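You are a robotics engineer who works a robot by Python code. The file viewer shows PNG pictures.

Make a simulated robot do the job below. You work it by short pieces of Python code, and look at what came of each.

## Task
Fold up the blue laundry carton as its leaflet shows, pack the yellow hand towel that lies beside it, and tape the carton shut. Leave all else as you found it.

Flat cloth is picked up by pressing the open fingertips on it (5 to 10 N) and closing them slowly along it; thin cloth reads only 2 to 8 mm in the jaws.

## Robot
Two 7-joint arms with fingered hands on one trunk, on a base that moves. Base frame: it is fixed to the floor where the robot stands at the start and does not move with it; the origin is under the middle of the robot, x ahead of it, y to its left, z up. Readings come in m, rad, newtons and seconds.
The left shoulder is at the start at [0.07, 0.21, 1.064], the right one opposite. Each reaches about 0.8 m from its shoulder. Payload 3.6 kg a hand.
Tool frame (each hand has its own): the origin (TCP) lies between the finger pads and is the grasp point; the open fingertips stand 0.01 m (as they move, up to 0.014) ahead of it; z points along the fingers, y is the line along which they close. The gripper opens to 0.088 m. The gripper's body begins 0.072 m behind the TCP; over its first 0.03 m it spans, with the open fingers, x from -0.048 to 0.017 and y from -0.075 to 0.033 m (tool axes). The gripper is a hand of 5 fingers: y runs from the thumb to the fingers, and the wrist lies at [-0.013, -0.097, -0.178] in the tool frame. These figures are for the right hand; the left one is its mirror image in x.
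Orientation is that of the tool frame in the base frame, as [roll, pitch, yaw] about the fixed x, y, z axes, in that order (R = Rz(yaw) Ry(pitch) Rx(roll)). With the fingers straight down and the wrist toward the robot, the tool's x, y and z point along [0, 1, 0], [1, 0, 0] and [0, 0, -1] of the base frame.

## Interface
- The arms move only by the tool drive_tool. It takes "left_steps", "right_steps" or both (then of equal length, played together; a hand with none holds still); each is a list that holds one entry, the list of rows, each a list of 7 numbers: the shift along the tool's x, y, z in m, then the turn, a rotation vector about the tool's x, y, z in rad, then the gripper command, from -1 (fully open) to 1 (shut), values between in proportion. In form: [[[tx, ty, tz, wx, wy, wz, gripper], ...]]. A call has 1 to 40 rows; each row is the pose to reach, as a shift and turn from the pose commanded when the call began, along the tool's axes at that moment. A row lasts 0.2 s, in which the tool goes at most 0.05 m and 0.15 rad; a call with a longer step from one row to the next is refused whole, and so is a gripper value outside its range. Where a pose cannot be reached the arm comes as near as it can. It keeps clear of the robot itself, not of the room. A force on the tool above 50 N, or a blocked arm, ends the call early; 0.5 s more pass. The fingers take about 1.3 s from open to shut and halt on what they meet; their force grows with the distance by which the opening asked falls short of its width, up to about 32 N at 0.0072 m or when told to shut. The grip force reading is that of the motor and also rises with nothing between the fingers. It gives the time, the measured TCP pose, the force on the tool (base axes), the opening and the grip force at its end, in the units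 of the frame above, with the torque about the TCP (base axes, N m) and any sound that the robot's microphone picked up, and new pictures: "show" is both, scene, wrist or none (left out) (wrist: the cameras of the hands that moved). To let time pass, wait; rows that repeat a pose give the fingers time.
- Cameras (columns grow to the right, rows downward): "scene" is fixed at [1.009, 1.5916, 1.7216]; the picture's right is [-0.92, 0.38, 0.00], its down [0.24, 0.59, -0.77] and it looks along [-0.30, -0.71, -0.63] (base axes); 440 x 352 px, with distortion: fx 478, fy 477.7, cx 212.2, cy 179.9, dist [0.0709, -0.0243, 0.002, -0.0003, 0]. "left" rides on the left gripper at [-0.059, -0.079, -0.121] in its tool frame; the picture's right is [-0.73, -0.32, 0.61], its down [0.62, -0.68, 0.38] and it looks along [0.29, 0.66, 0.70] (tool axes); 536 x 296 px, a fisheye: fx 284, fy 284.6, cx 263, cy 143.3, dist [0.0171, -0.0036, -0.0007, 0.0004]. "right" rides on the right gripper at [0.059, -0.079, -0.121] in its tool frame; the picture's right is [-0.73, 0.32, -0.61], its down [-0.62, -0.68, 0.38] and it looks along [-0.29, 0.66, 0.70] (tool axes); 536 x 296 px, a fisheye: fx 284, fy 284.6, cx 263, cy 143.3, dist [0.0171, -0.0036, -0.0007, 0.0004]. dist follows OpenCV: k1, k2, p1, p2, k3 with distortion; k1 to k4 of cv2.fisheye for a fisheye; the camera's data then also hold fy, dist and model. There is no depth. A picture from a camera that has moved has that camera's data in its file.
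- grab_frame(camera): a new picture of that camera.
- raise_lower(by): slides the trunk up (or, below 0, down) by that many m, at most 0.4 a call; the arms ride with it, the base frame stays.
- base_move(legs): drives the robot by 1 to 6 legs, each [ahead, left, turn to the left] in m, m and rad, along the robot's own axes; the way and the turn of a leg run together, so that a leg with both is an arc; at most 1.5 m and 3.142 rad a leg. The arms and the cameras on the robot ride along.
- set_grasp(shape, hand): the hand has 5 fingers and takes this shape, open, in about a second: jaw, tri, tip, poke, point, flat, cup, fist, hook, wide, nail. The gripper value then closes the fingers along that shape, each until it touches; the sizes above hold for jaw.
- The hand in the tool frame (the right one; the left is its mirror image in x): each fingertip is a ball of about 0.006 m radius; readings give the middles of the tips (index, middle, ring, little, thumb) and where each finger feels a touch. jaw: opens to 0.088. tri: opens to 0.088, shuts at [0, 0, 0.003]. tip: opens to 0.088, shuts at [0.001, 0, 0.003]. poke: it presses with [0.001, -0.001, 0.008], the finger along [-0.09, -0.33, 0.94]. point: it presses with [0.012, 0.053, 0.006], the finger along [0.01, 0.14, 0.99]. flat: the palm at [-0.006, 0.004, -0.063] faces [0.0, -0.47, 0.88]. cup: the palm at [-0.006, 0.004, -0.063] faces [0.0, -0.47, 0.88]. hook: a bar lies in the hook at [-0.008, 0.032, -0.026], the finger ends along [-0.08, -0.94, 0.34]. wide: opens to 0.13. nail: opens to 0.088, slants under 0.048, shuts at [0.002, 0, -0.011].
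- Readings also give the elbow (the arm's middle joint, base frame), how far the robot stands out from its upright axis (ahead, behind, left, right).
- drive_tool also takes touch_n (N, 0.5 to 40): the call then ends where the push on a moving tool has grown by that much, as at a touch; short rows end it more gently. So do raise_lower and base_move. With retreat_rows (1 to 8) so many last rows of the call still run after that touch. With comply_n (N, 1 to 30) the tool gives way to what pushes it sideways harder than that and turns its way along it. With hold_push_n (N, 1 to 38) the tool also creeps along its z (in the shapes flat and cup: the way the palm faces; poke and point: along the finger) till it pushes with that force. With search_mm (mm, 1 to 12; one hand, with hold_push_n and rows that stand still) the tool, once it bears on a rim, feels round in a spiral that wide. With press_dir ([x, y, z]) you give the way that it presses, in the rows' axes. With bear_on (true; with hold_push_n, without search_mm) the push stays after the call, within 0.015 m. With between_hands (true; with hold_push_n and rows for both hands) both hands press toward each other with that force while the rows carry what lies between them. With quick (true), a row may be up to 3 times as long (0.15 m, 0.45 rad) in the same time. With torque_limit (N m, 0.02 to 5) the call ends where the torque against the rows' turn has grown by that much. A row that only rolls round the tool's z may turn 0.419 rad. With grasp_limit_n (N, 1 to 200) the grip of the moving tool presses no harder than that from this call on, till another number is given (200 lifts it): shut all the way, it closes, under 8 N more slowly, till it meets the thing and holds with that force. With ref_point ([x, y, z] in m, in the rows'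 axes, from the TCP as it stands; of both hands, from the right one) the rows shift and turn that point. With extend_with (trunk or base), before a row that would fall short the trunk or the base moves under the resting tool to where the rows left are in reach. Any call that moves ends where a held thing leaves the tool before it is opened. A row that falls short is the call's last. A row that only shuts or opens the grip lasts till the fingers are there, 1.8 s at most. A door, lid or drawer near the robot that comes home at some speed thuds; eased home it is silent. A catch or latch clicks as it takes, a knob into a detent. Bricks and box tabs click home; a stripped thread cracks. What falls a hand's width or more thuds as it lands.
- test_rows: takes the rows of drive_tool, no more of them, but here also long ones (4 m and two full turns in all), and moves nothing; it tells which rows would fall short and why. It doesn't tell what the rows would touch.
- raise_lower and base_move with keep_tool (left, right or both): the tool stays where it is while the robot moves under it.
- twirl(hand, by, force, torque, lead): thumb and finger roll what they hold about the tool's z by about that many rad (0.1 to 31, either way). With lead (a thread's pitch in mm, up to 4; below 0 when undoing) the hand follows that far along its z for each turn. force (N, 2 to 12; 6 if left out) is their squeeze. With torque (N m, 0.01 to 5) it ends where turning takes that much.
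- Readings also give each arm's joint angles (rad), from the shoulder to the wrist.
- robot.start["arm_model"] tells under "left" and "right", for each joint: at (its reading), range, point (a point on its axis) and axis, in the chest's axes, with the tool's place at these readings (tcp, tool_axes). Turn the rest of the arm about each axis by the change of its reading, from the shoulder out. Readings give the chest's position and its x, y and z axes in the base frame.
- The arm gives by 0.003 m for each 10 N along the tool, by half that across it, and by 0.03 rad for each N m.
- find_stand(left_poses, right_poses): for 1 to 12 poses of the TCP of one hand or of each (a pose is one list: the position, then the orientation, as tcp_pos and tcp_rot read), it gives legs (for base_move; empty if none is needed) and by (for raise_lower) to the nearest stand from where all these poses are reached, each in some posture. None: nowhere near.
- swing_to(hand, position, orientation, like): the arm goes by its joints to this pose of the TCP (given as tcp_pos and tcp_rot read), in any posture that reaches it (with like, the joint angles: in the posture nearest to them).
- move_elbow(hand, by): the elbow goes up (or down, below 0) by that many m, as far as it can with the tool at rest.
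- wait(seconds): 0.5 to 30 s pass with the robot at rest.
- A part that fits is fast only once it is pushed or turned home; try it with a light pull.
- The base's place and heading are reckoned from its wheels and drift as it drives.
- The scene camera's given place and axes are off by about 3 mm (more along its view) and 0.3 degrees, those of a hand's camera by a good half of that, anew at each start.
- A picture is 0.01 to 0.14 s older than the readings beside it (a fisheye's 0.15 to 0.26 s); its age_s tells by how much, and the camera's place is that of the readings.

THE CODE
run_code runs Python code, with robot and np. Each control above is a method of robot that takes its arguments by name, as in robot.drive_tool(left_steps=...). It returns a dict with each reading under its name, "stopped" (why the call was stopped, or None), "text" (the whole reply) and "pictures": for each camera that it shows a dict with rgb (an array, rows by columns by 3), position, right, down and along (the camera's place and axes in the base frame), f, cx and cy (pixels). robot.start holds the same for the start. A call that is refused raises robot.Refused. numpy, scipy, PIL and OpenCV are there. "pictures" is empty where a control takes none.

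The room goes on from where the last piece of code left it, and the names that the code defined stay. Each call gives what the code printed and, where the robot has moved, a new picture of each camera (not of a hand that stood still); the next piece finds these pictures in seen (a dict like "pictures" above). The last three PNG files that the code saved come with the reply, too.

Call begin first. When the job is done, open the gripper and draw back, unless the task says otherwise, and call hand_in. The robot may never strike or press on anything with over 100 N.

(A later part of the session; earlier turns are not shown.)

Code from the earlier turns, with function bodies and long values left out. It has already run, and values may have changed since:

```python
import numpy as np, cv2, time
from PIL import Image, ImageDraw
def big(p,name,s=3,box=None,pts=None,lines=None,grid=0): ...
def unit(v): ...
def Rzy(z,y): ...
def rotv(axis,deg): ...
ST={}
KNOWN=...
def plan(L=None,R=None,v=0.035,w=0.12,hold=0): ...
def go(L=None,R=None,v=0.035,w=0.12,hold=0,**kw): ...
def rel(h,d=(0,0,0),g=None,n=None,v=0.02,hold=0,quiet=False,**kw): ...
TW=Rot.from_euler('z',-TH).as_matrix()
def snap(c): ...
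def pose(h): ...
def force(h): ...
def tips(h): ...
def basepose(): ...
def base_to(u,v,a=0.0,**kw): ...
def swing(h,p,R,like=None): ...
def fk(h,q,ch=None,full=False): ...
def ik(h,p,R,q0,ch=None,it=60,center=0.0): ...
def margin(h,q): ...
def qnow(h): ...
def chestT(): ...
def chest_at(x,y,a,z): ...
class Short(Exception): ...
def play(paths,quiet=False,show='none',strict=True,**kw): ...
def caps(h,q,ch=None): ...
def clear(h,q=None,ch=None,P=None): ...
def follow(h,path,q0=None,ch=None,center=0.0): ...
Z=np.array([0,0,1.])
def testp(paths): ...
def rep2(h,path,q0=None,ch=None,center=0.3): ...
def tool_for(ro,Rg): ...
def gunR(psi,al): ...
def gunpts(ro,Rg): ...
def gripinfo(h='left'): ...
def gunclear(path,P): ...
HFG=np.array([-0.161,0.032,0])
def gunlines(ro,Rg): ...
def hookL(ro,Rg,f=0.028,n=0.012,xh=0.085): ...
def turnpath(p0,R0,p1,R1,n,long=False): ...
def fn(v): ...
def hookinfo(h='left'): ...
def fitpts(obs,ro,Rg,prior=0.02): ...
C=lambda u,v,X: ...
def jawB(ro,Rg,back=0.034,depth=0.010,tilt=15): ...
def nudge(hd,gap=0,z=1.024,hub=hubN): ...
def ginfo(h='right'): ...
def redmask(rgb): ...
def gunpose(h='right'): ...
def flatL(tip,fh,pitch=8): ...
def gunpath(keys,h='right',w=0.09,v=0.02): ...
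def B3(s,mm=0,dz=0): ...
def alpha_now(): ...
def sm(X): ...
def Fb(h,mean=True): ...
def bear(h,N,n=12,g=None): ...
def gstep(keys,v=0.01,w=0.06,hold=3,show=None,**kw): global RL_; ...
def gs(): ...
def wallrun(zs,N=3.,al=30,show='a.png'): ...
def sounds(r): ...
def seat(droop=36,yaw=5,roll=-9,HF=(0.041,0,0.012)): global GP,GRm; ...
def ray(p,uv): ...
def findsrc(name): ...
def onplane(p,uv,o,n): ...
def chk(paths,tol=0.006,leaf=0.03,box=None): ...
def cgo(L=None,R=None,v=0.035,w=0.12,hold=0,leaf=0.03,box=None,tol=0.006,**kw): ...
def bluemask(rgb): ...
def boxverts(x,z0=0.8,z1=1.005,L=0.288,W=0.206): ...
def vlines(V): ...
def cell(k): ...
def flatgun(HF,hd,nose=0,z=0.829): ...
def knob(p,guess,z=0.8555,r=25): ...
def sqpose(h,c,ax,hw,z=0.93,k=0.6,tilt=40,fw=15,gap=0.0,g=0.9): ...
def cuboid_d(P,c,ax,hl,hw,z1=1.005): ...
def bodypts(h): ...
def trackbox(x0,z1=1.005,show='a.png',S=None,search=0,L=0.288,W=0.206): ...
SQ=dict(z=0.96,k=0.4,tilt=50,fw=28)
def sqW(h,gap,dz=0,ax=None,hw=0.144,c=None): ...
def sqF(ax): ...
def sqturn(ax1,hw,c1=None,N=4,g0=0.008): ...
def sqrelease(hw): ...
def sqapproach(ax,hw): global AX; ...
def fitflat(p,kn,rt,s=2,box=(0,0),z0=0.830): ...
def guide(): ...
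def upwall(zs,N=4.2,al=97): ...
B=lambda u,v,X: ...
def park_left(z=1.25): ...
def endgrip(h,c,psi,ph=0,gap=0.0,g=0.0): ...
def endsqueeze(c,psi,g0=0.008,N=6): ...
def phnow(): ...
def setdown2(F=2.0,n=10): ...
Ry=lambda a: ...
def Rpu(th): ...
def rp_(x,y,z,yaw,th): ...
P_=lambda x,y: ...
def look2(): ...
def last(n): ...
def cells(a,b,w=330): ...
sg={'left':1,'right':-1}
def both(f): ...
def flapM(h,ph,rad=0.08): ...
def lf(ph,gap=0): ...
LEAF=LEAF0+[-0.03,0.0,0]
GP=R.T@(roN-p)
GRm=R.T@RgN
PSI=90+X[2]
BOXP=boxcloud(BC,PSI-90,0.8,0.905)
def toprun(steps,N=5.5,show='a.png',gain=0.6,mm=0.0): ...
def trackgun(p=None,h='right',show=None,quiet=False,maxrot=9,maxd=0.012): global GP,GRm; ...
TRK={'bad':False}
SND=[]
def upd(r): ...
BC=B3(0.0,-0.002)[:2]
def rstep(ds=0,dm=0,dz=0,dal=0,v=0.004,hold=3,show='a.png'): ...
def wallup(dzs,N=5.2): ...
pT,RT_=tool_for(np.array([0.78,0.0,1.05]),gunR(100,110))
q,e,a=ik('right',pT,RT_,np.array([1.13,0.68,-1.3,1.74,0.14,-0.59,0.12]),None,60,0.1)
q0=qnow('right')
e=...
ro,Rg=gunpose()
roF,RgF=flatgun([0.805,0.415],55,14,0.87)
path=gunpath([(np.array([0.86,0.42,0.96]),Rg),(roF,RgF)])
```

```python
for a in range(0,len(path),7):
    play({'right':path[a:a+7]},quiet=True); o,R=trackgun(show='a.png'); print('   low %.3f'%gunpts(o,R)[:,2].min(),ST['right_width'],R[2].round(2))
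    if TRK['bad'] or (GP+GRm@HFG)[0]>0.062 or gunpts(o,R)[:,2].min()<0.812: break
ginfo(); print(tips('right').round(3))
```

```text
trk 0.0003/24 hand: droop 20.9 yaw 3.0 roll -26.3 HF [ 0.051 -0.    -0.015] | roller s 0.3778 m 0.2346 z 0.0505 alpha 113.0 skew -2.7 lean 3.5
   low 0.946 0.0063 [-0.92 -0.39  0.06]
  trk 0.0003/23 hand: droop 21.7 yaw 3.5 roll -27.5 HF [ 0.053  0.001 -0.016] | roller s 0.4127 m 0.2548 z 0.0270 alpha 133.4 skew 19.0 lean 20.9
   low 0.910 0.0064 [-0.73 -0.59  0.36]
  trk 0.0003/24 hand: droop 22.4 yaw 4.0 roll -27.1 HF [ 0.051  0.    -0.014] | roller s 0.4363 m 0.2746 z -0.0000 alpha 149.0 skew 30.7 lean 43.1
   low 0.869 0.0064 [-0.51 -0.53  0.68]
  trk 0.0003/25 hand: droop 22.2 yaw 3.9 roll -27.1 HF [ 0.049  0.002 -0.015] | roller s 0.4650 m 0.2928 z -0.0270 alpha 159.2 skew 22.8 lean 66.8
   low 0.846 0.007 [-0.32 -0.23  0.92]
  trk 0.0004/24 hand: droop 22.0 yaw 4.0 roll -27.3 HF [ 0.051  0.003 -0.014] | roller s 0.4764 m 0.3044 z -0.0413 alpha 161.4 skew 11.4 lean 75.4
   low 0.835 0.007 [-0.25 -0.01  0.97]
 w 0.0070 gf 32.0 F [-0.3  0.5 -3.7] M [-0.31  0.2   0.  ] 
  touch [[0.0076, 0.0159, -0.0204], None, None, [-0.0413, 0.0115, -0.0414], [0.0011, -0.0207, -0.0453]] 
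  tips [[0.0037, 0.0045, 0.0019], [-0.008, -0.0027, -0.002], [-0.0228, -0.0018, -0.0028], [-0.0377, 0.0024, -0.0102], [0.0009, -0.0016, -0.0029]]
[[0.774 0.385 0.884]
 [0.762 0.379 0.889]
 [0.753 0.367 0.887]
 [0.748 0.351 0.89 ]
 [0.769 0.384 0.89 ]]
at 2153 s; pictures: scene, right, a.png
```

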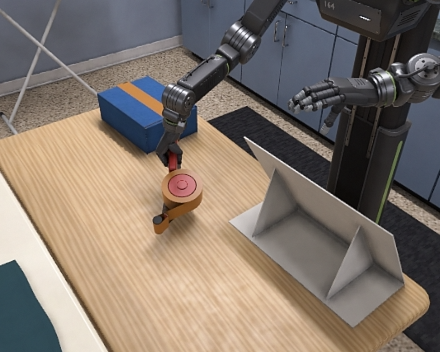

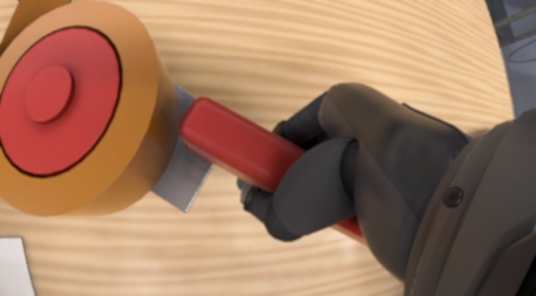

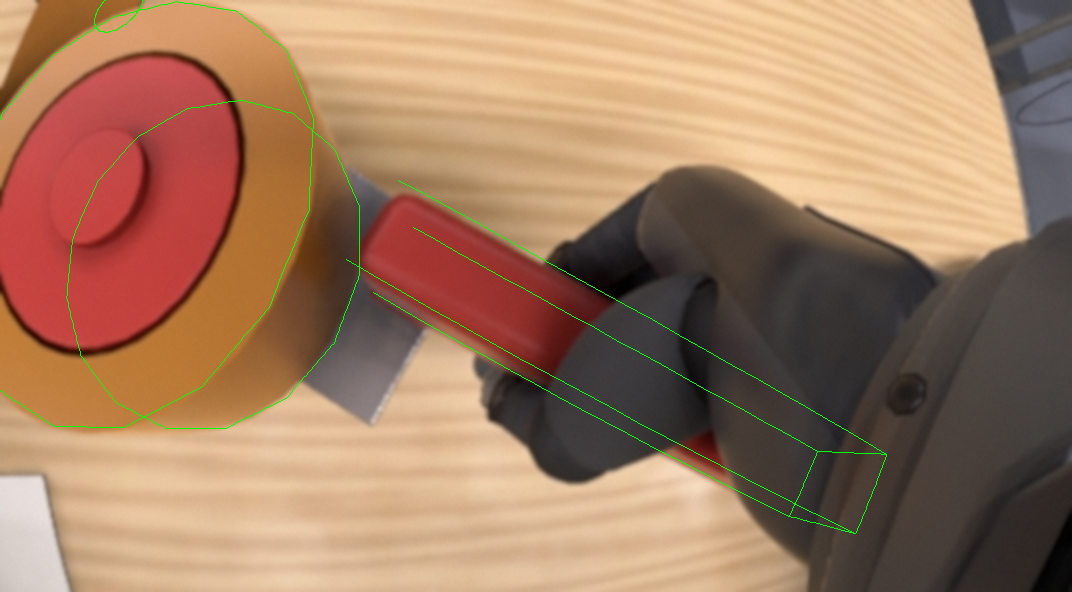

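```python
roF,RgF=flatgun([0.805,0.415],55,5.5,0.842)
pa=gunpath([(roF,RgF)],v=0.006,w=0.04); play(chk({'right':pa+[pa[-1]]*2}),quiet=True); o,R=trackgun(); print('low %.3f'%gunpts(o,R)[:,2].min(),tips('right')[:,2].round(3),R[2].round(2))
for k in range(8):
    r=rel('right',(0,0,-0.003),v=0.003,hold=3,quiet=True); F=TW@np.array(ST['right_mean force']); o,R=trackgun(quiet=True)
    print('F',F.round(1),'low %.3f'%gunpts(o,R)[:,2].min(),'tips %.4f'%tips('right')[:,2].min(),R[2].round(2),ST['right_touch'].count(None))
    if F[2]>-2.9 or tips('right')[:,2].min()<0.8115: break
trackgun(show='a.png'); big(snap('scene'),'b.png',7,box=(125,120,235,260));
```

```text
right err 0.000 0.000 marg 0.28 leaf 0.163 box 0.134 qend [ 0.76  0.35 -1.16  0.83  0.88 -0.8   1.25]
  trk 0.0003/24 hand: droop 22.4 yaw 5.1 roll -26.6 HF [ 0.052  0.002 -0.015] | roller s 0.4815 m 0.3062 z -0.0628 alpha 171.8 skew 4.6 lean 83.7
low 0.812 [0.831 0.835 0.831 0.833 0.837] [-0.11  0.01  0.99]
F [ 0.1  0.2 -4.7] low 0.808 tips 0.8272 [-0.11  0.01  0.99] 2
F [-0.  -0.1 -4. ] low 0.805 tips 0.8255 [-0.11  0.01  0.99] 2
F [-0.4  0.2 -4.1] low 0.803 tips 0.8234 [-0.11  0.    0.99] 2
F [ 0.2  0.  -4. ] low 0.801 tips 0.8213 [-0.11  0.    0.99] 2
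F [-0.1 -0.3 -3.9] low 0.798 tips 0.8162 [-0.1   0.    0.99] 2
F [ 0.1  0.2 -2.9] low 0.797 tips 0.8119 [-0.08  0.01  1.  ] 2
t=2162.7
  R p=[0.7677 0.3862 0.8136] y=[ 0.74 -0.48 -0.47] z=[-0.21  0.5  -0.84] F=[ 0.2 -0.2 -1.7] w=0.0065 gf=31.9 q=[ 0.6  0.1 -0.4  0.7  0.4 -0.9  0.9]
  right_touch: [[0.0077, 0.0162, -0.0203], -, -, [-0.0425, 0.0124, -0.0403], [0.0013, -0.0192, -0.0452]]
  right hand out of reach, approached as far as the arm can: row 1 (row 1: the arm is stretched; short by 0.003 m and 0.0 rad)
Traceback (most recent call last):
  File "code382", line 4, in <module>
    r=rel('right',(0,0,-0.003),v=0.003,hold=3,quiet=True); F=TW@np.array(ST['right_mean force']); o,R=trackgun(quiet=True)
Short: fell short or stopped
at 2163 s; pictures: scene, right
```

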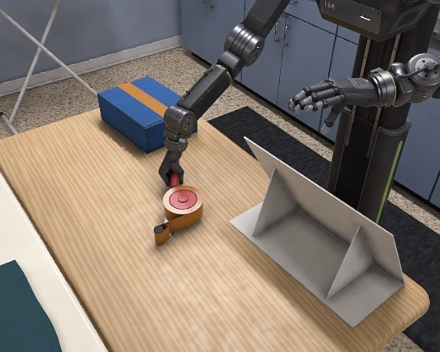

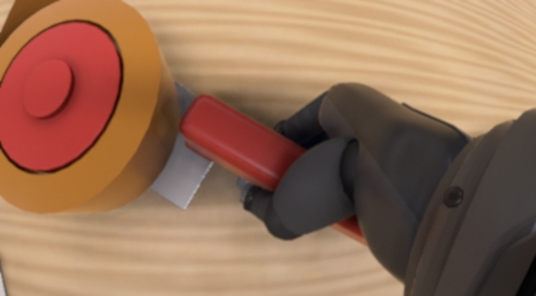

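```python
r=upd(robot.raise_lower(by=-0.05,keep_tool='right')); print(r['stopped'],force('right').round(1),clear('left'),qnow('right').round(2))
o,R=trackgun(); p,Rt=pose('right'); print(R[2].round(2),tips('right').round(4))
TO=np.array([[0.005,0.049,0.002],[-0.009,0.05,0.003],[-0.023,0.05,0],[-0.036,0.048,-0.016],[0,-0.05,0.001]]); TS=np.array([[0.005,0.006,0.003],[-0.009,0.006,0.003],[-0.023,0.006,0],[-0.036,0.008,-0.01],[0,-0.007,0.003]])
def jawtips(g): return TS+(TO-TS)*(1-g)/2+np.array([0,0,0.003])*(1-g*g)
hc=o+R@(HFG+[-0.045,0,0]); ax=unit(np.r_[R[:2,0],0])
sgn=1 if abs((rotv(ax,10)@Rt)[2,1])<abs(Rt[2,1]) else -1
path=[]
for g,an in [(0.9,0),(0.8,0),(0.72,0),(0.65,0),(0.58,1),(0.5,2),(0.42,4),(0.34,6),(0.26,8),(0.18,10),(0.1,12),(0.0,14),(-0.1,16),(-0.2,18),(-0.3,20),(-0.4,20)]:
    Q=rotv(ax,sgn*an); pp=hc+Q@(p-hc); RR=Q@Rt; T=pp+jawtips(g)@RR.T; dz=max(0,0.8105-T[:,2].min()); path.append((pp+dz*Z,RR,g))
    print(g,an,'dz %.4f'%dz,((T+dz*Z-o)@R-HFG)[[0,2,3,4],1:].round(3).tolist())
testp({'right':path})
```

```text
None [ 0.7  1.1 -0.9] 0.194 [ 0.59  0.12 -0.44  0.68  0.43 -0.9   0.9 ]
  trk 0.0004/21 hand: droop 20.3 yaw 3.8 roll -27.3 HF [ 0.052  0.003 -0.016] | roller s 0.4792 m 0.3056 z -0.0785 alpha 174.9 skew 2.6 lean 86.0
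[-0.07  0.01  1.  ] [[0.7729 0.3885 0.8092]
 [0.7609 0.3817 0.8127]
 [0.7522 0.3702 0.8089]
 [0.7481 0.3532 0.8094]
 [0.7679 0.387  0.8148]]
0.9 0 dz 0.0092 [[0.009, -0.025], [0.011, -0.032], [0.006, -0.029], [0.025, -0.019]]
0.8 0 dz 0.0106 [[0.007, -0.025], [0.009, -0.032], [0.004, -0.029], [0.027, -0.017]]
0.72 0 dz 0.0118 [[0.006, -0.025], [0.008, -0.032], [0.003, -0.028], [0.029, -0.015]]
0.65 0 dz 0.0127 [[0.005, -0.025], [0.006, -0.032], [0.002, -0.028], [0.03, -0.014]]
0.58 1 dz 0.0138 [[0.003, -0.025], [0.004, -0.032], [-0.0, -0.028], [0.031, -0.013]]
0.5 2 dz 0.0149 [[0.001, -0.025], [0.002, -0.032], [-0.002, -0.027], [0.032, -0.011]]
0.42 4 dz 0.0158 [[-0.002, -0.025], [-0.001, -0.032], [-0.005, -0.027], [0.033, -0.011]]
0.34 6 dz 0.0166 [[-0.005, -0.024], [-0.004, -0.032], [-0.008, -0.026], [0.034, -0.011]]
0.26 8 dz 0.0172 [[-0.008, -0.024], [-0.007, -0.032], [-0.011, -0.026], [0.034, -0.011]]
0.18 10 dz 0.0175 [[-0.011, -0.024], [-0.011, -0.032], [-0.014, -0.025], [0.035, -0.011]]
0.1 12 dz 0.0177 [[-0.014, -0.024], [-0.014, -0.032], [-0.017, -0.025], [0.036, -0.012]]
0.0 14 dz 0.0178 [[-0.018, -0.024], [-0.018, -0.032], [-0.02, -0.025], [0.037, -0.012]]
-0.1 16 dz 0.0175 [[-0.021, -0.024], [-0.022, -0.032], [-0.024, -0.024], [0.038, -0.013]]
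-0.2 18 dz 0.0171 [[-0.025, -0.024], [-0.026, -0.032], [-0.027, -0.024], [0.039, -0.014]]
-0.3 20 dz 0.0163 [[-0.029, -0.024], [-0.029, -0.032], [-0.031, -0.023], [0.04, -0.016]]
-0.4 20 dz 0.0165 [[-0.031, -0.024], [-0.032, -0.032], [-0.033, -0.023], [0.042, -0.015]]
16 rows: right hand would fall short: row 1, 2, 3, 4, 5, 6, 7, 8, 9, 10, 11, 12, 13, 14, 15, 16 (row 1: joint 4 at its end (1 is at the shoulder); short by 0.008 m and 0.0 rad; another posture of the arm reaches the last pose; with extend_with the robot looks for a place from which the rows are in reach)
right fingertips at the last pose, as now bent (base frame): [[0.679, 0.55, 0.828], [0.668, 0.539, 0.829], [0.663, 0.527, 0.826], [0.662, 0.509, 0.828], [0.672, 0.547, 0.831]]
at 2164 s; pictures: scene, left
```

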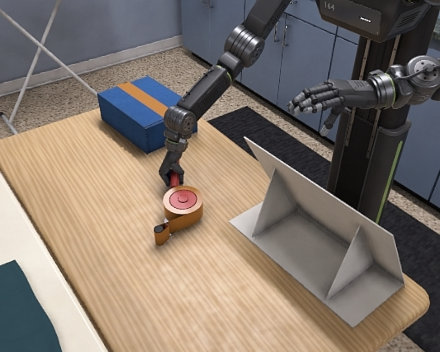

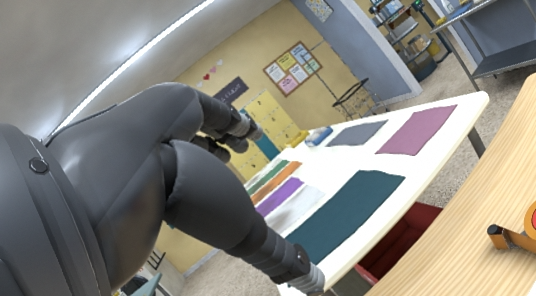

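```python
print([l for l in r['text'].split('\n') if l.strip() and not any(l.startswith(k) for k in KNOWN)],chestT()[0]); last('mkrows')
p,Rt=pose('right')
for d in ([0,0,0.004],[-0.004,0,0.004],[0,0,0.012],[-0.01,0,0.01]): testp({'right':[(p+d,Rt,1)]})
```

```text
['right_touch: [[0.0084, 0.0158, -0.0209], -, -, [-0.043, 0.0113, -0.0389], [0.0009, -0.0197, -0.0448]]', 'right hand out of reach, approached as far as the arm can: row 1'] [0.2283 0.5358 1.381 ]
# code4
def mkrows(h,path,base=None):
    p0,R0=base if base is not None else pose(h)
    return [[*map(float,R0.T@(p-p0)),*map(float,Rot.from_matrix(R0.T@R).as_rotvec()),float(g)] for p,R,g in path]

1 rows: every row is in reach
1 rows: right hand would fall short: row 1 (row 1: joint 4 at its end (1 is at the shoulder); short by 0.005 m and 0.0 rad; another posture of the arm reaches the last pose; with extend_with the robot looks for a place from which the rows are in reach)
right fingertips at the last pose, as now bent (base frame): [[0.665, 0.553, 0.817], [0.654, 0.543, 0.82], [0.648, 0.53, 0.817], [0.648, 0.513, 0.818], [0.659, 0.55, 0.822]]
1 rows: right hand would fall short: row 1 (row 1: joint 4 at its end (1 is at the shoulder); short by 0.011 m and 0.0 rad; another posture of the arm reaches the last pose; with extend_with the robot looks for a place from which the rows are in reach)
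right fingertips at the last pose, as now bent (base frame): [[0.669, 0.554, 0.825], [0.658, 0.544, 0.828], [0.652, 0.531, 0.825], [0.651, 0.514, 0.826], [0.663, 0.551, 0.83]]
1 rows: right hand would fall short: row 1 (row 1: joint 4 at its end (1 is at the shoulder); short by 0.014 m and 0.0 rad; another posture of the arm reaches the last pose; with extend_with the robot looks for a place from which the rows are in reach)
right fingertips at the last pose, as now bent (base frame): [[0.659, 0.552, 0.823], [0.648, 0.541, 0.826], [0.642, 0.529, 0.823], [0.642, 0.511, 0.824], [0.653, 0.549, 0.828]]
at 2164 s; pictures: scene
```

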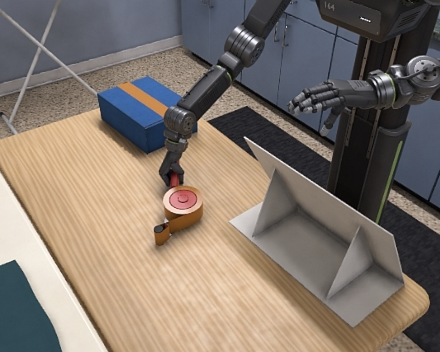

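```python
q0=qnow('right')
def wdist(q4):
    q=q0.copy(); q[3]=q4; P=fk('right',q,None,True)[2]; return round(float(np.linalg.norm(P[5]-P[1])),4)
print([(x,wdist(x)) for x in (0.03,0.2,0.35,0.5,0.68,0.85,1.0,1.2)])
r=upd(robot.raise_lower(by=0.02)); print(r['stopped'],force('right').round(1)); trackgun()
p,Rt=pose('right'); q,e,a=ik('right',p+0.035*Z,Rt,qnow('right')+[0,0,0,0.4,0,0,0],None,60,0.1); print(qnow('right').round(2),q.round(2),e)
print([ (fk('right',x)[0]-fk('right',qnow('right'))[0]).round(3).tolist() for x in np.linspace(qnow('right'),q,5)])
```

```text
[(0.03, 0.5988), (0.2, 0.6009), (0.35, 0.5991), (0.5, 0.5939), (0.68, 0.5833), (0.85, 0.5689), (1.0, 0.5528), (1.2, 0.5266)]
None [-0.   0.4 -3.9]
  trk 0.0005/22 hand: droop 22.3 yaw 5.2 roll -26.5 HF [ 0.051  0.005 -0.016] | roller s 0.4816 m 0.3106 z -0.0627 alpha 171.5 skew 4.5 lean 83.3
[ 0.6   0.12 -0.44  0.69  0.42 -0.91  0.9 ] [ 0.57  0.22 -0.55  0.94  0.48 -1.05  1.03] 4.059901197959417e-05
[[0.0, 0.0, 0.0], [0.002, -0.001, 0.01], [0.002, -0.001, 0.019], [0.001, -0.001, 0.028], [-0.001, 0.001, 0.036]]
at 2165 s; pictures: scene, right, left
```

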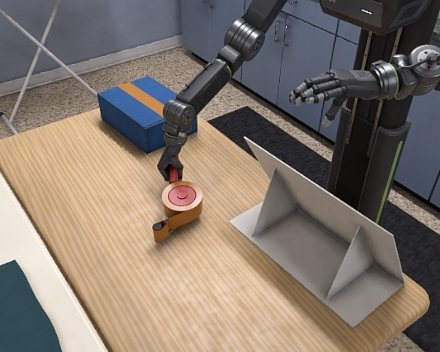

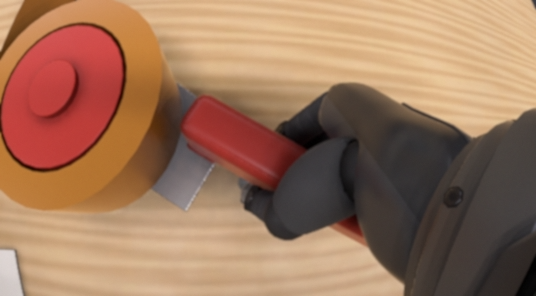

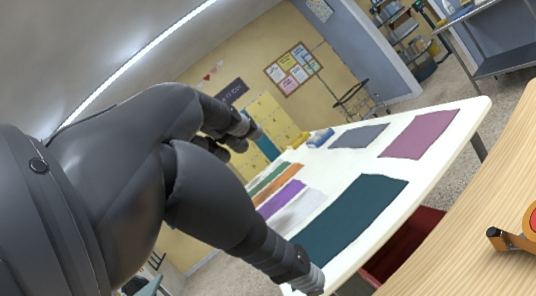

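```python
swing('right',p+0.035*Z,Rt,like=q); trackgun()
rel('right',(0,0,0.04),v=0.01); 
r=upd(robot.raise_lower(by=-0.07)); print(r['stopped'],chestT()[0],clear('left'),qnow('right').round(2)); o,R=trackgun(); print('low %.3f'%gunpts(o,R)[:,2].min(),tips('right')[:,2].min())
```

```text
t=2166.3
  R p=[0.7723 0.3909 0.8713] y=[ 0.74 -0.48 -0.47] z=[-0.21  0.49 -0.84] F=[ 0.2 -0.3 -3.7] w=0.0065 gf=32.4 q=[ 0.6  0.3 -0.8  0.9  0.6 -1.   1.1]
  right_touch: [[0.0076, 0.017, -0.0204], -, -, [-0.0422, 0.012, -0.0412], [0.0009, -0.02, -0.0452]]
  trk 0.0003/22 hand: droop 22.3 yaw 5.2 roll -26.3 HF [ 0.052  0.003 -0.015] | roller s 0.4832 m 0.3099 z -0.0286 alpha 171.3 skew 4.4 lean 83.1
t=2167.7
  R p=[0.7719 0.3912 0.9115] y=[ 0.74 -0.48 -0.47] z=[-0.21  0.5  -0.84] F=[ 0.   0.2 -4.5] w=0.0065 gf=31.8 q=[ 0.6  0.4 -0.8  1.1  0.6 -1.1  1.2]
  right_touch: [[0.0064, 0.0165, -0.0206], -, -, [-0.0422, 0.0129, -0.0411], [0.0004, -0.0207, -0.0454]]
None [0.2291 0.536  1.3326] 0.147 [ 0.65  0.36 -0.79  1.11  0.65 -1.12  1.21]
  trk 0.0003/22 hand: droop 22.1 yaw 5.2 roll -26.6 HF [ 0.05   0.003 -0.014] | roller s 0.4815 m 0.3099 z -0.0579 alpha 171.7 skew 4.3 lean 83.5
low 0.817 0.8388150630674476
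at 2169 s; pictures: scene, right, left
```

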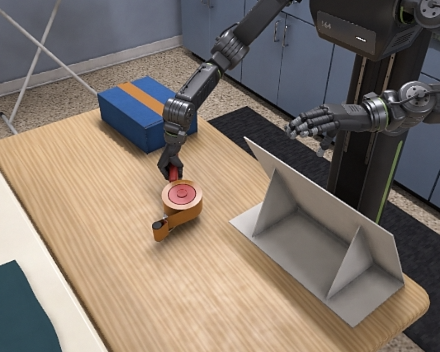

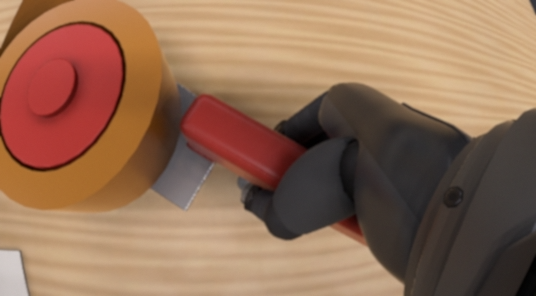

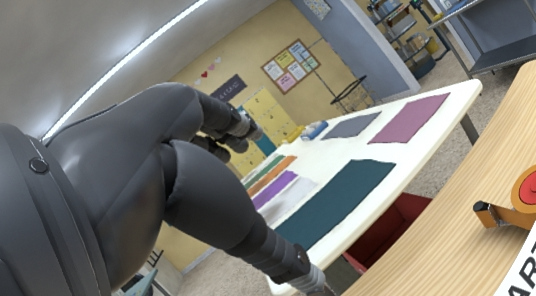

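```python
r=upd(robot.raise_lower(by=-float(tips('right')[:,2].min()-0.8140))); print(force('right').round(1),tips('right')[:,2].round(4))
o,R=trackgun(); p,Rt=pose('right')
hc=o+R@(HFG+[-0.045,0,0]); ax=unit(np.r_[R[:2,0],0]); sgn=1 if abs((rotv(ax,10)@Rt)[2,1])<abs(Rt[2,1]) else -1
path=[]
for g,an in [(0.92,0),(0.85,0),(0.8,0),(0.72,0),(0.65,0),(0.58,1),(0.5,2),(0.42,4),(0.34,6),(0.26,8),(0.18,10),(0.1,12),(0.0,14),(-0.1,16),(-0.2,18),(-0.3,20),(-0.4,20)]:
    Q=rotv(ax,sgn*an); pp=hc+Q@(p-hc); RR=Q@Rt; T=pp+jawtips(g)@RR.T; dz=max(0,0.8090-T[:,2].min()); path.append((pp+dz*Z,RR,g))
ims=[]; k0=len(SND)
if testp({'right':path}):
    for a,b_ in((0,5),(5,9),(9,13),(13,17)):
        r=play({'right':path[a:b_]+[path[b_-1]]*2},quiet=True); print(force('right').round(1),tips('right')[:,2].round(3),ST['right_width'],ST.get('right_touch'),r['stopped']); ims.append(snap('right')['rgb'])
Image.fromarray(np.vstack([np.hstack(ims[:2]),np.hstack(ims[2:])])).save('a.png'); print(SND[k0:])
```

```text
[ 0.1  1.  -2.8] [0.8144 0.8182 0.8144 0.8145 0.819 ]
  trk 0.0004/21 hand: droop 21.4 yaw 4.6 roll -26.7 HF [ 0.054  0.003 -0.015] | roller s 0.4827 m 0.3098 z -0.0758 alpha 173.5 skew 3.4 lean 84.9
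17 rows: every row is in reach
[-0.1 -0.7 -1.2] [0.818 0.822 0.818 0.818 0.827] 0.0156 [[0.0087, 0.0177, -0.0215], None, None, [-0.042, 0.0137, -0.0406], [0.0013, -0.0202, -0.0399]] None
[ 0.3 -0.3  0. ] [0.816 0.811 0.811 0.815 0.831] 0.0305 [[0.0053, 0.0168, 0.0048], None, None, None, None] None
[-0.2 -0.2  0. ] [0.818 0.813 0.812 0.817 0.829] 0.043 None None
[-0.1 -0.3 -0.6] [0.817 0.812 0.81  0.817 0.827] 0.0604 None None
[]
at 2177 s; pictures: scene, right, left, a.png
```

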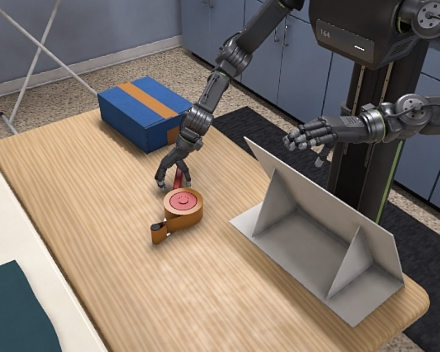

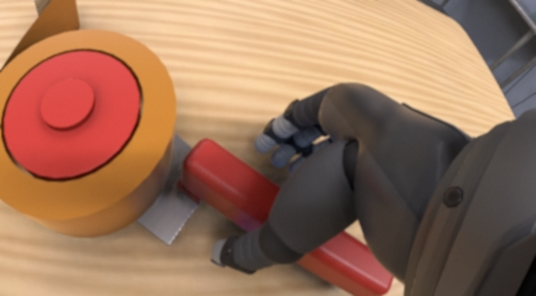

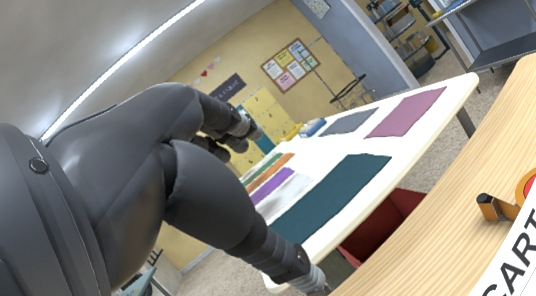

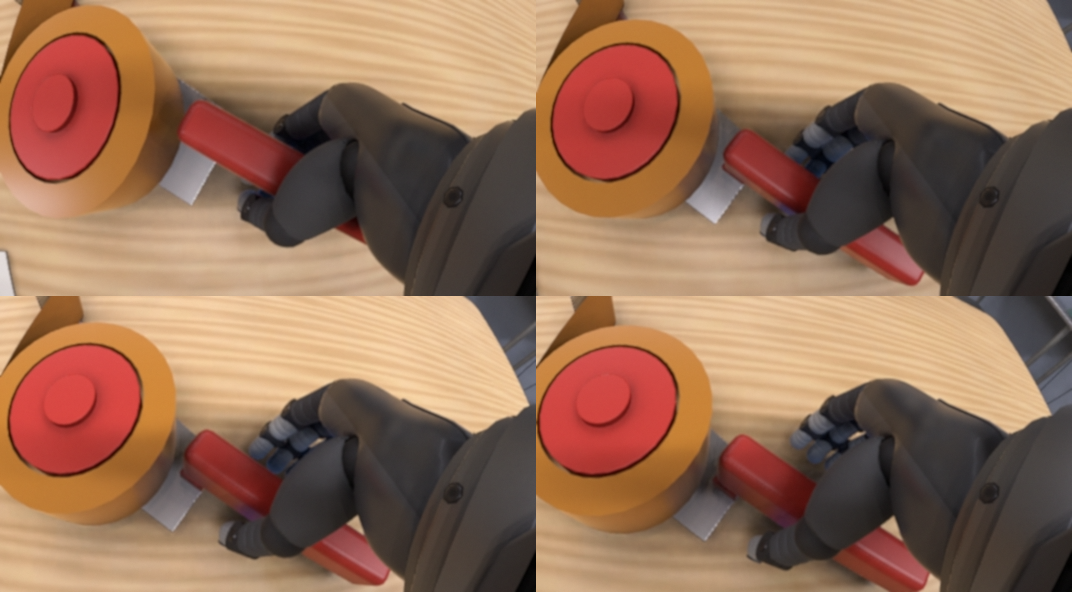

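```python
rel('right',(0,0,0.10),v=0.012,quiet=True)
pr=snap('right'); big(pr,'a.png',2,grid=20)
for n in ['sqW','sqapproach','sqturn','sqrelease']: last(n)
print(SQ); cells(229,234,400)
```

```text
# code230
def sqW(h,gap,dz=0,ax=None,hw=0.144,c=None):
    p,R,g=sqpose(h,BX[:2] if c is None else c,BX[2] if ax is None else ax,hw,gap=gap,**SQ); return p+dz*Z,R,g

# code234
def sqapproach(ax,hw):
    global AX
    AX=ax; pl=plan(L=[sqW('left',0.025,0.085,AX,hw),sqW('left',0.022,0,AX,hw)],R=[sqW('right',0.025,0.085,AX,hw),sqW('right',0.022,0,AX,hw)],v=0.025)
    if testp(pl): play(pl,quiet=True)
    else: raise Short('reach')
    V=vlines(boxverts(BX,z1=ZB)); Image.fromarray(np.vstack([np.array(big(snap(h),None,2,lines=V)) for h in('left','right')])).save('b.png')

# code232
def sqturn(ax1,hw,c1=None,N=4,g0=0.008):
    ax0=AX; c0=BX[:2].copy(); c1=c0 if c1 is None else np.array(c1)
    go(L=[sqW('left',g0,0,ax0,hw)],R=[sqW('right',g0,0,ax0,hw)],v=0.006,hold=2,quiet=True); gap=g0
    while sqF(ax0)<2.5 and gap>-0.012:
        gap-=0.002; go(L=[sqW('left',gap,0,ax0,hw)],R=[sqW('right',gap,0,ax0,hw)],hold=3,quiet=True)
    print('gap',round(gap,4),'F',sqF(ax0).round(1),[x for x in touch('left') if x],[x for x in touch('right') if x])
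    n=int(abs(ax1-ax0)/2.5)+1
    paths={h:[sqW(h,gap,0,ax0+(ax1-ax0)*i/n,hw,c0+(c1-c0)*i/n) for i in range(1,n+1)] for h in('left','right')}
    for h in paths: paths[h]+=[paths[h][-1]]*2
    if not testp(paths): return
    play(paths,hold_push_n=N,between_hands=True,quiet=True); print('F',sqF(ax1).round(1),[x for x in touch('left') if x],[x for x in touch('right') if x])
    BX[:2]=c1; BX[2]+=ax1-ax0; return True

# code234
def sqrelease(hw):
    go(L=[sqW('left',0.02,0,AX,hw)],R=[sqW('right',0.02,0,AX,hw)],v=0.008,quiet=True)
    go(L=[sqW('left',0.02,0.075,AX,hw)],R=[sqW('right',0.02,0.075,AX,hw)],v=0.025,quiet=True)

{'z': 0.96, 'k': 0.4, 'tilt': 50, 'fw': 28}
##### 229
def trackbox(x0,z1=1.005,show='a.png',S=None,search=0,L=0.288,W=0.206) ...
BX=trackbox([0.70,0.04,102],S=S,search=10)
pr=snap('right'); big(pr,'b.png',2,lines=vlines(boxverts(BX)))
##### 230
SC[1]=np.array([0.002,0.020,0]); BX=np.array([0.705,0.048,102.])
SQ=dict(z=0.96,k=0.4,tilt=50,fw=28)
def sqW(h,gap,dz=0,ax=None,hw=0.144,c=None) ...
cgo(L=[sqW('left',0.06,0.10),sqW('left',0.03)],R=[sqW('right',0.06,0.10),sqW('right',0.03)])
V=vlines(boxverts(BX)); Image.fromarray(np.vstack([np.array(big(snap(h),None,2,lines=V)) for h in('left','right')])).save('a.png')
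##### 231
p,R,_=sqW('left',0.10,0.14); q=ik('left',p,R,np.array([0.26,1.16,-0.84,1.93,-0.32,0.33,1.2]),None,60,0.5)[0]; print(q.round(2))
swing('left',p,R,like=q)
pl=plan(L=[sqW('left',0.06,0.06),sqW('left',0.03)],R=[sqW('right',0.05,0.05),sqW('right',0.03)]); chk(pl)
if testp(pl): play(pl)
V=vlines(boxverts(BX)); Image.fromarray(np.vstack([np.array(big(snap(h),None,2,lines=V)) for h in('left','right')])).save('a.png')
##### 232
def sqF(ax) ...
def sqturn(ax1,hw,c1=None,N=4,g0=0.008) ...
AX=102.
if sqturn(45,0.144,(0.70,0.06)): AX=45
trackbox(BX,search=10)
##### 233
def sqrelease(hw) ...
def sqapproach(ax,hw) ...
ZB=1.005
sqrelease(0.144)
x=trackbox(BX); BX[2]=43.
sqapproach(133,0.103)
at 2179 s; pictures: scene, right, a.png
```

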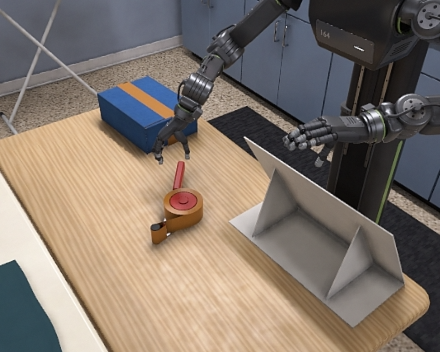

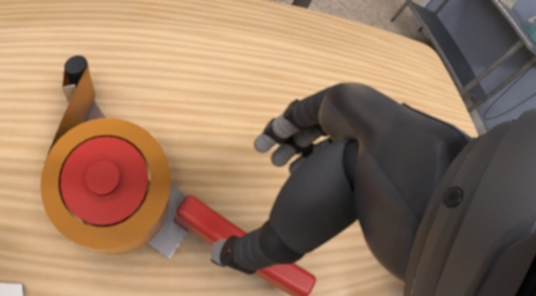

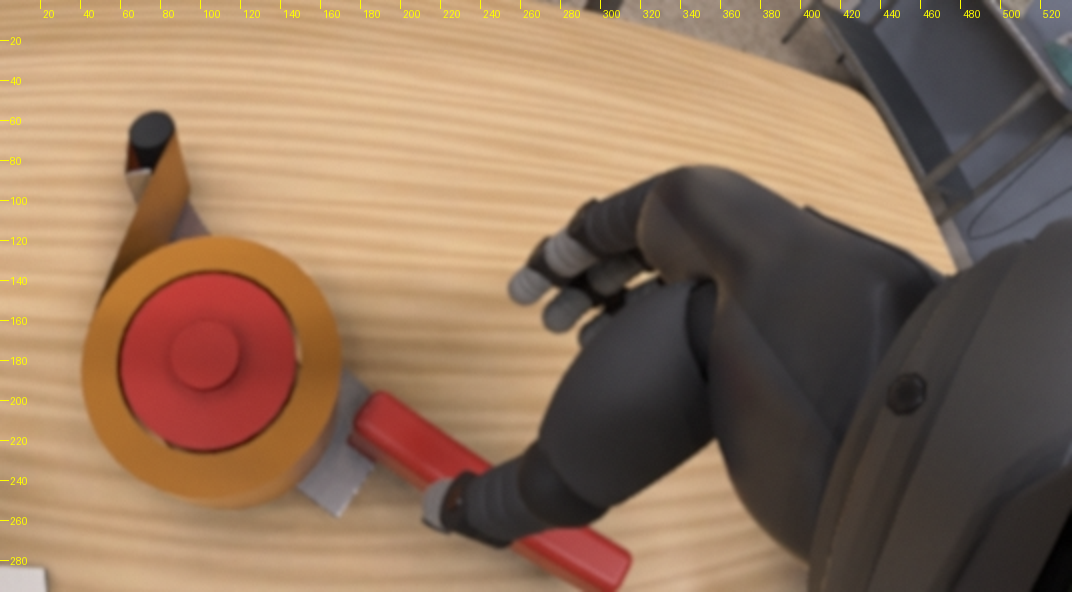

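```python
GW=fitflat(pr,(204,354),(152,129)); last('sqpose'); last('sqF')
SQ=dict(z=0.868,k=0.4,tilt=50,fw=28); ZB=0.905
cB=np.array([0.665,0.04])
for zc in (1.17,1.22,1.27):
    ch=chest_at(cB[0]-0.49,cB[1],0,zc)
    for h in sg:
        s=''
        for (a0,a1,hw) in ((94,45,0.144),(133,45,0.103),(130,94,0.144)):
            P=[sqW(h,0.02,0.075,a0,hw,cB)]+[sqW(h,0.0,0,a,hw,cB) for a in np.linspace(a0,a1,7)]+[sqW(h,0.02,0.075,a1,hw,cB)]
            o=follow(h,P,np.array([0.26,1.16,-0.84,1.93,-0.32,0.33,1.2]),ch,0.5)
            low=min(min(min(a[2],b_[2])-r_ for a,b_,r_ in caps(h,x[0],ch)[1:]) for x in o)
            s+=' | e %.3f m %.2f q4 %.2f-%.2f low %.3f lf %.2f'%(max(x[1] for x in o),min(margin(h,x[0]) for x in o),min(x[0][3] for x in o),max(x[0][3] for x in o),low,min(clear(h,x[0],ch) for x in o))
        print(zc,h,s)
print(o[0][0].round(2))
```

```text
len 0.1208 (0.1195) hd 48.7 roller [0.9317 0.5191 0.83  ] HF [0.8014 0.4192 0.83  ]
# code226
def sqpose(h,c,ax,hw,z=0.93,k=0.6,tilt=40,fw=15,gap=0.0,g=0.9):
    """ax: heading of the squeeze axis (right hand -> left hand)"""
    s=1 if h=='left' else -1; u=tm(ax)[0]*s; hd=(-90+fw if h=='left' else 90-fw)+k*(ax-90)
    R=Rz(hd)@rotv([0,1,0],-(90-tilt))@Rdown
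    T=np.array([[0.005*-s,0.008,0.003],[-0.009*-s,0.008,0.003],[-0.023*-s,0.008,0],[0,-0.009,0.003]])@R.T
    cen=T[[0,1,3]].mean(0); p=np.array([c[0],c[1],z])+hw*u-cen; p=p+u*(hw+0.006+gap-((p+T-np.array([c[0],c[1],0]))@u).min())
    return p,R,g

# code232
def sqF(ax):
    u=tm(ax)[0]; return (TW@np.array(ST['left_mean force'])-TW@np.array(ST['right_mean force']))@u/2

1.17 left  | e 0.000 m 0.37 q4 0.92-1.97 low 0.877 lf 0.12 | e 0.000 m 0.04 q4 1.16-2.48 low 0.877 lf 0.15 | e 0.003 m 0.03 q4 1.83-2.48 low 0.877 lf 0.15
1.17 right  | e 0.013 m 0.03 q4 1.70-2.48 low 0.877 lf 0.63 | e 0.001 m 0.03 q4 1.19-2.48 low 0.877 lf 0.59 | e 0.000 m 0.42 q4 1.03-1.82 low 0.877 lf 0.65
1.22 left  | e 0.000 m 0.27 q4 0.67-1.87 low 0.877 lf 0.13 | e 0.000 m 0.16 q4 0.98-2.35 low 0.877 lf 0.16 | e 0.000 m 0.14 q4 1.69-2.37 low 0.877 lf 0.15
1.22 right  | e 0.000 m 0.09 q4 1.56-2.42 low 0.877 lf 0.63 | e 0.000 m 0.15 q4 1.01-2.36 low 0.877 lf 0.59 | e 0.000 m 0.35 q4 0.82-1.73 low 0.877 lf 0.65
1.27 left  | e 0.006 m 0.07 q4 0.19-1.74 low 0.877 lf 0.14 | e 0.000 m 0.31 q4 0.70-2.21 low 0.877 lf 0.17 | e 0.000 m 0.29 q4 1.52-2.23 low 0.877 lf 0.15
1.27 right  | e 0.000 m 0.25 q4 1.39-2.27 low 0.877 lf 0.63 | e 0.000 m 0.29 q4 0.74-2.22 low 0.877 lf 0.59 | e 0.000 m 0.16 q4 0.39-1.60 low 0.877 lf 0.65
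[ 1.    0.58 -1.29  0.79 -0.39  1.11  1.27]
at 2179 s; pictures: none, as the robot has not moved
```

```python
b=basepose()
pl=plan(R=[(np.array([0.76,0.38,1.05]),pose('right')[1],-0.3),(np.array([b[0]+0.56,b[1]-0.19,1.16]),Rzy([0.3,0.4,-0.86],[0.9,0,0.3]),0.9)]); chk(pl,box=0.03)
if not testp(pl): raise Short('x')
play(pl,quiet=True)
base_to(0.168,0.03,0)
BX=np.array([BC[0],BC[1],PSI]); AX=PSI
zc=chestT()[0][2]; dzc=zc-1.19
pl=plan(L=[sqW('left',0.06,0.12+dzc)],R=[sqW('right',0.06,0.12+dzc)]); rep2('left',pl['left']); rep2('right',pl['right'])
if testp(pl):
    play(pl); r=upd(robot.raise_lower(by=-float(dzc))); print(chestT()[0])
pl=snap('left'); pr=snap('right'); V=vlines(boxverts(BX,z1=ZB))+[(B3(-0.14),B3(0.14))]
big(pl,'a.png',3,box=(200,0,536,296),lines=V,grid=20); big(pr,'b.png',3,box=(0,0,336,296),lines=V,grid=20)
```

```text
right err 0.000 0.000 marg 0.20 leaf 0.138 box 0.160 qend [ 1.19  1.22 -1.2   2.18  0.75 -0.79  1.29]
11 rows: every row is in reach
t=2186.1
  L p=[0.7344 0.2965 1.1734] y=[ 0.67 -0.3   0.68] z=[ 0.61 -0.31 -0.73] F=[ 0.3 -0.2  0.3] w=0.0845 gf=0.0 q=[ 0.5  1.4 -0.6  2.1  0.4 -0.2  1. ]
  R p=[ 0.73   -0.1579  1.161 ] y=[ 0.94 -0.01  0.33] z=[ 0.31  0.4  -0.86] F=[ 0.4 -0.1 -0.1] w=0.0044 gf=0.0 q=[ 1.3  1.2 -1.3  2.2  0.7 -0.8  1.3]
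base [ 0.1718  0.033  -0.002 ]
left err 0.000 0.000 marg 0.39 leaf 0.190 box 0.228 qend [ 0.67  1.49 -1.04  2.06 -0.13  0.45  1.34]
right err 0.000 0.000 marg 0.33 leaf 0.741 box 0.228 qend [ 0.13  0.88 -0.01  1.88  2.01 -1.   -1.04]
9 rows: every row is in reach
t=2189.4
  L p=[0.6399 0.2472 1.105 ] y=[ 0.38 -0.66  0.65] z=[ 0.33 -0.56 -0.76] F=[0.5 0.4 0.4] w=0.0029 gf=0.0 q=[ 1.6  1.5 -2.   2.   0.1  0.5  1.1]
  R p=[ 0.6688 -0.1898  1.107 ] y=[0.34 0.68 0.65] z=[ 0.29  0.58 -0.76] F=[0.8 0.5 0. ] w=0.0044 gf=0.0 q=[ 0.6  1.3 -0.8  1.9  2.7 -0.6 -1.5]
[0.2154 0.0348 1.1877]
at 2191 s; pictures: scene, right, left, a.png, b.png
```

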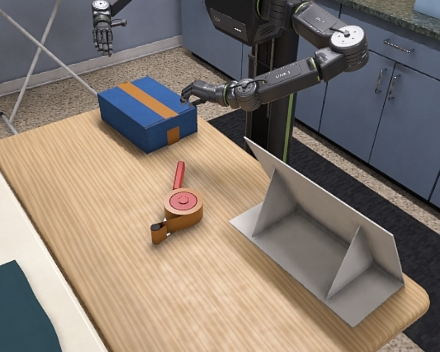

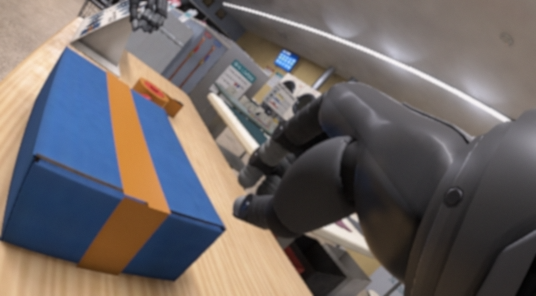

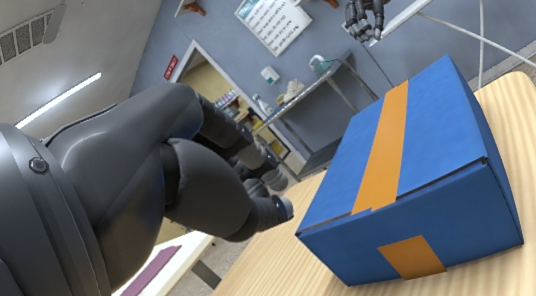

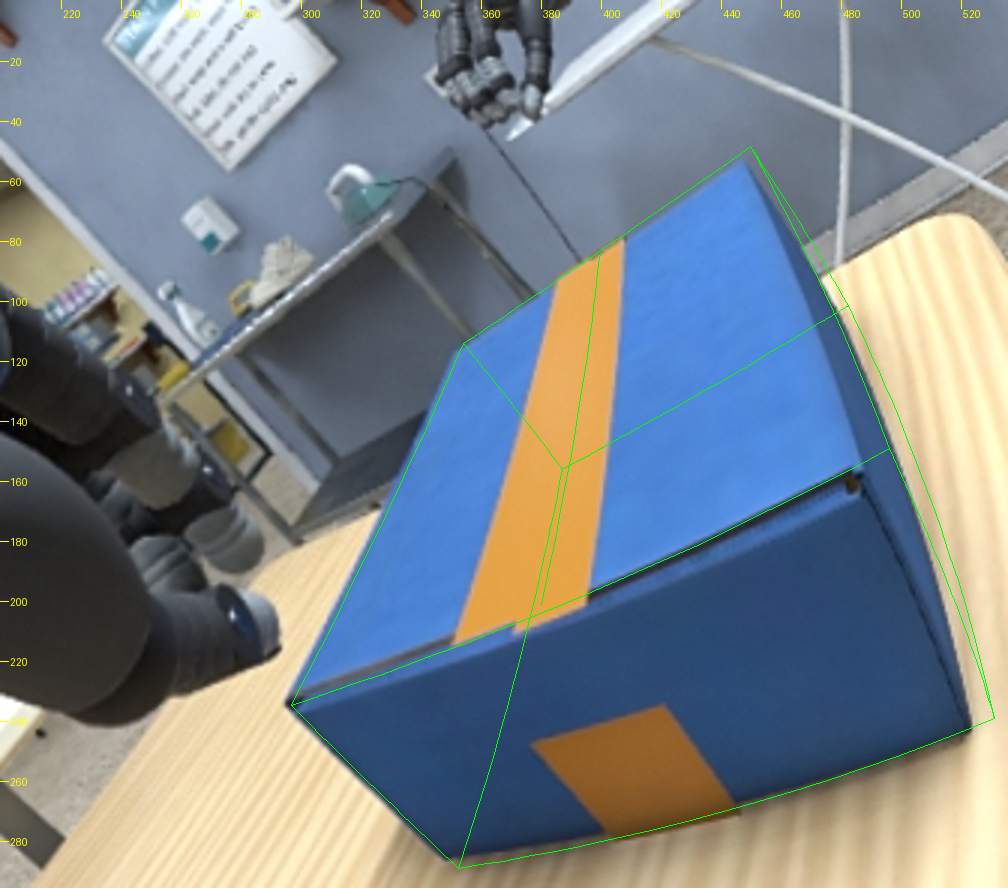

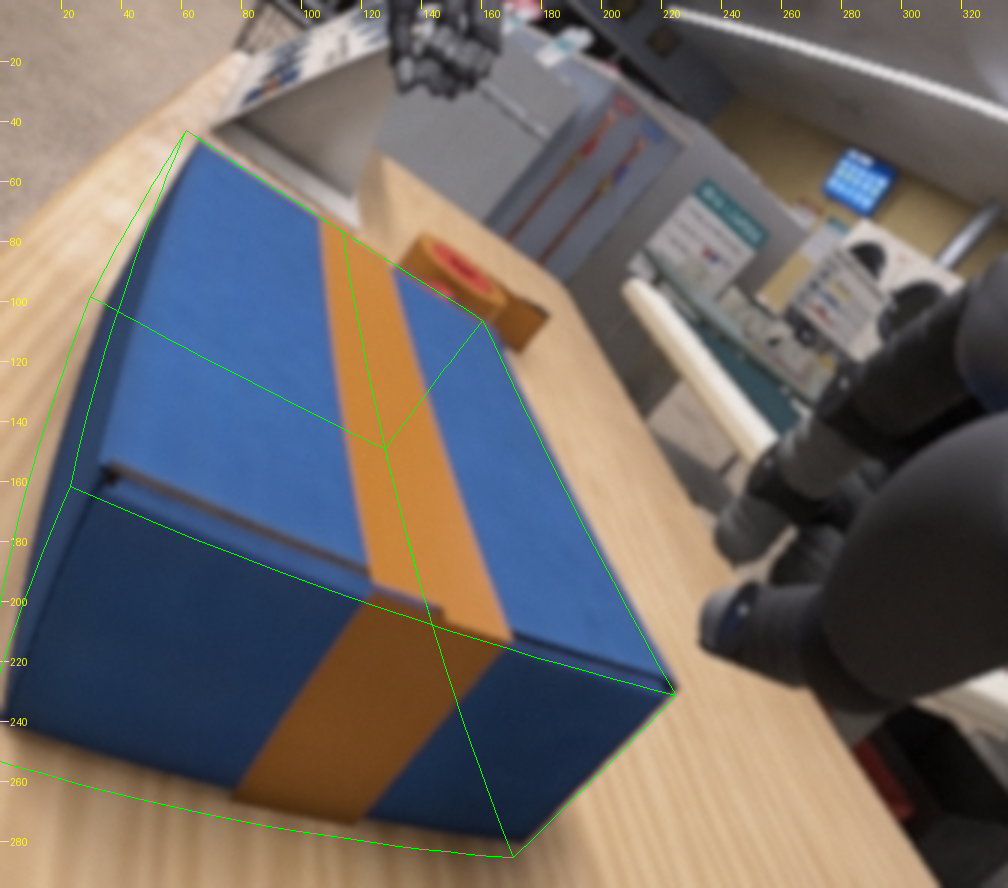

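```python
BX=np.array([0.661,0.030,94.2]); BC=BX[:2].copy()
def jswing(h,p,R,seed,n=1):
    q0=qnow(h); q,e,a=ik(h,p,R,np.array(seed,float),None,80,0.2); assert e<0.002
    print('path z min',min(fk(h,x)[0][2] for x in np.linspace(q0,q,11)).round(3),'leaf',min(clear(h,x) for x in np.linspace(q0,q,11)),'box',min(clear(h,x,None,BOXP) for x in np.linspace(q0,q,11)))
    for u in np.linspace(0,1,n+1)[1:]:
        qq=q0+(q-q0)*u; pp,RR=(p,R) if u==1 else fk(h,qq); swing(h,pp,RR,like=qq)
cgo(R=[sqW('right',0.09,0.20)],quiet=True)
jswing('right',*sqW('right',0.09,0.20)[:2],[0.4,1.2,-0.8,1.93,-0.32,0.5,1.2])
go(R=[sqW('right',0.05,0.09)],quiet=True)
sqapproach(94.2,0.144); print(qnow('left').round(2),qnow('right').round(2))
```

```text
right err 0.000 0.000 marg 0.36 leaf 0.755 box 0.151 qend [ 0.3   1.01  0.    1.85  2.1  -1.06 -0.91]
path z min 1.045 leaf 0.774 box 0.204
t=2196.1
  R p=[ 0.6754 -0.2187  1.0681] y=[0.34 0.69 0.64] z=[ 0.28  0.58 -0.77] F=[ 0.1 -0.7 -0.2] w=0.0044 gf=0.1 q=[ 0.8  1.4 -0.8  1.9 -0.4  0.7  1.8]
6 rows: every row is in reach
[ 1.11  1.23 -1.83  1.84  0.51  0.47  0.54] [ 0.46  1.09 -0.9   1.7  -0.45  0.58  1.35]
at 2200 s; pictures: scene, right, left, b.png
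```

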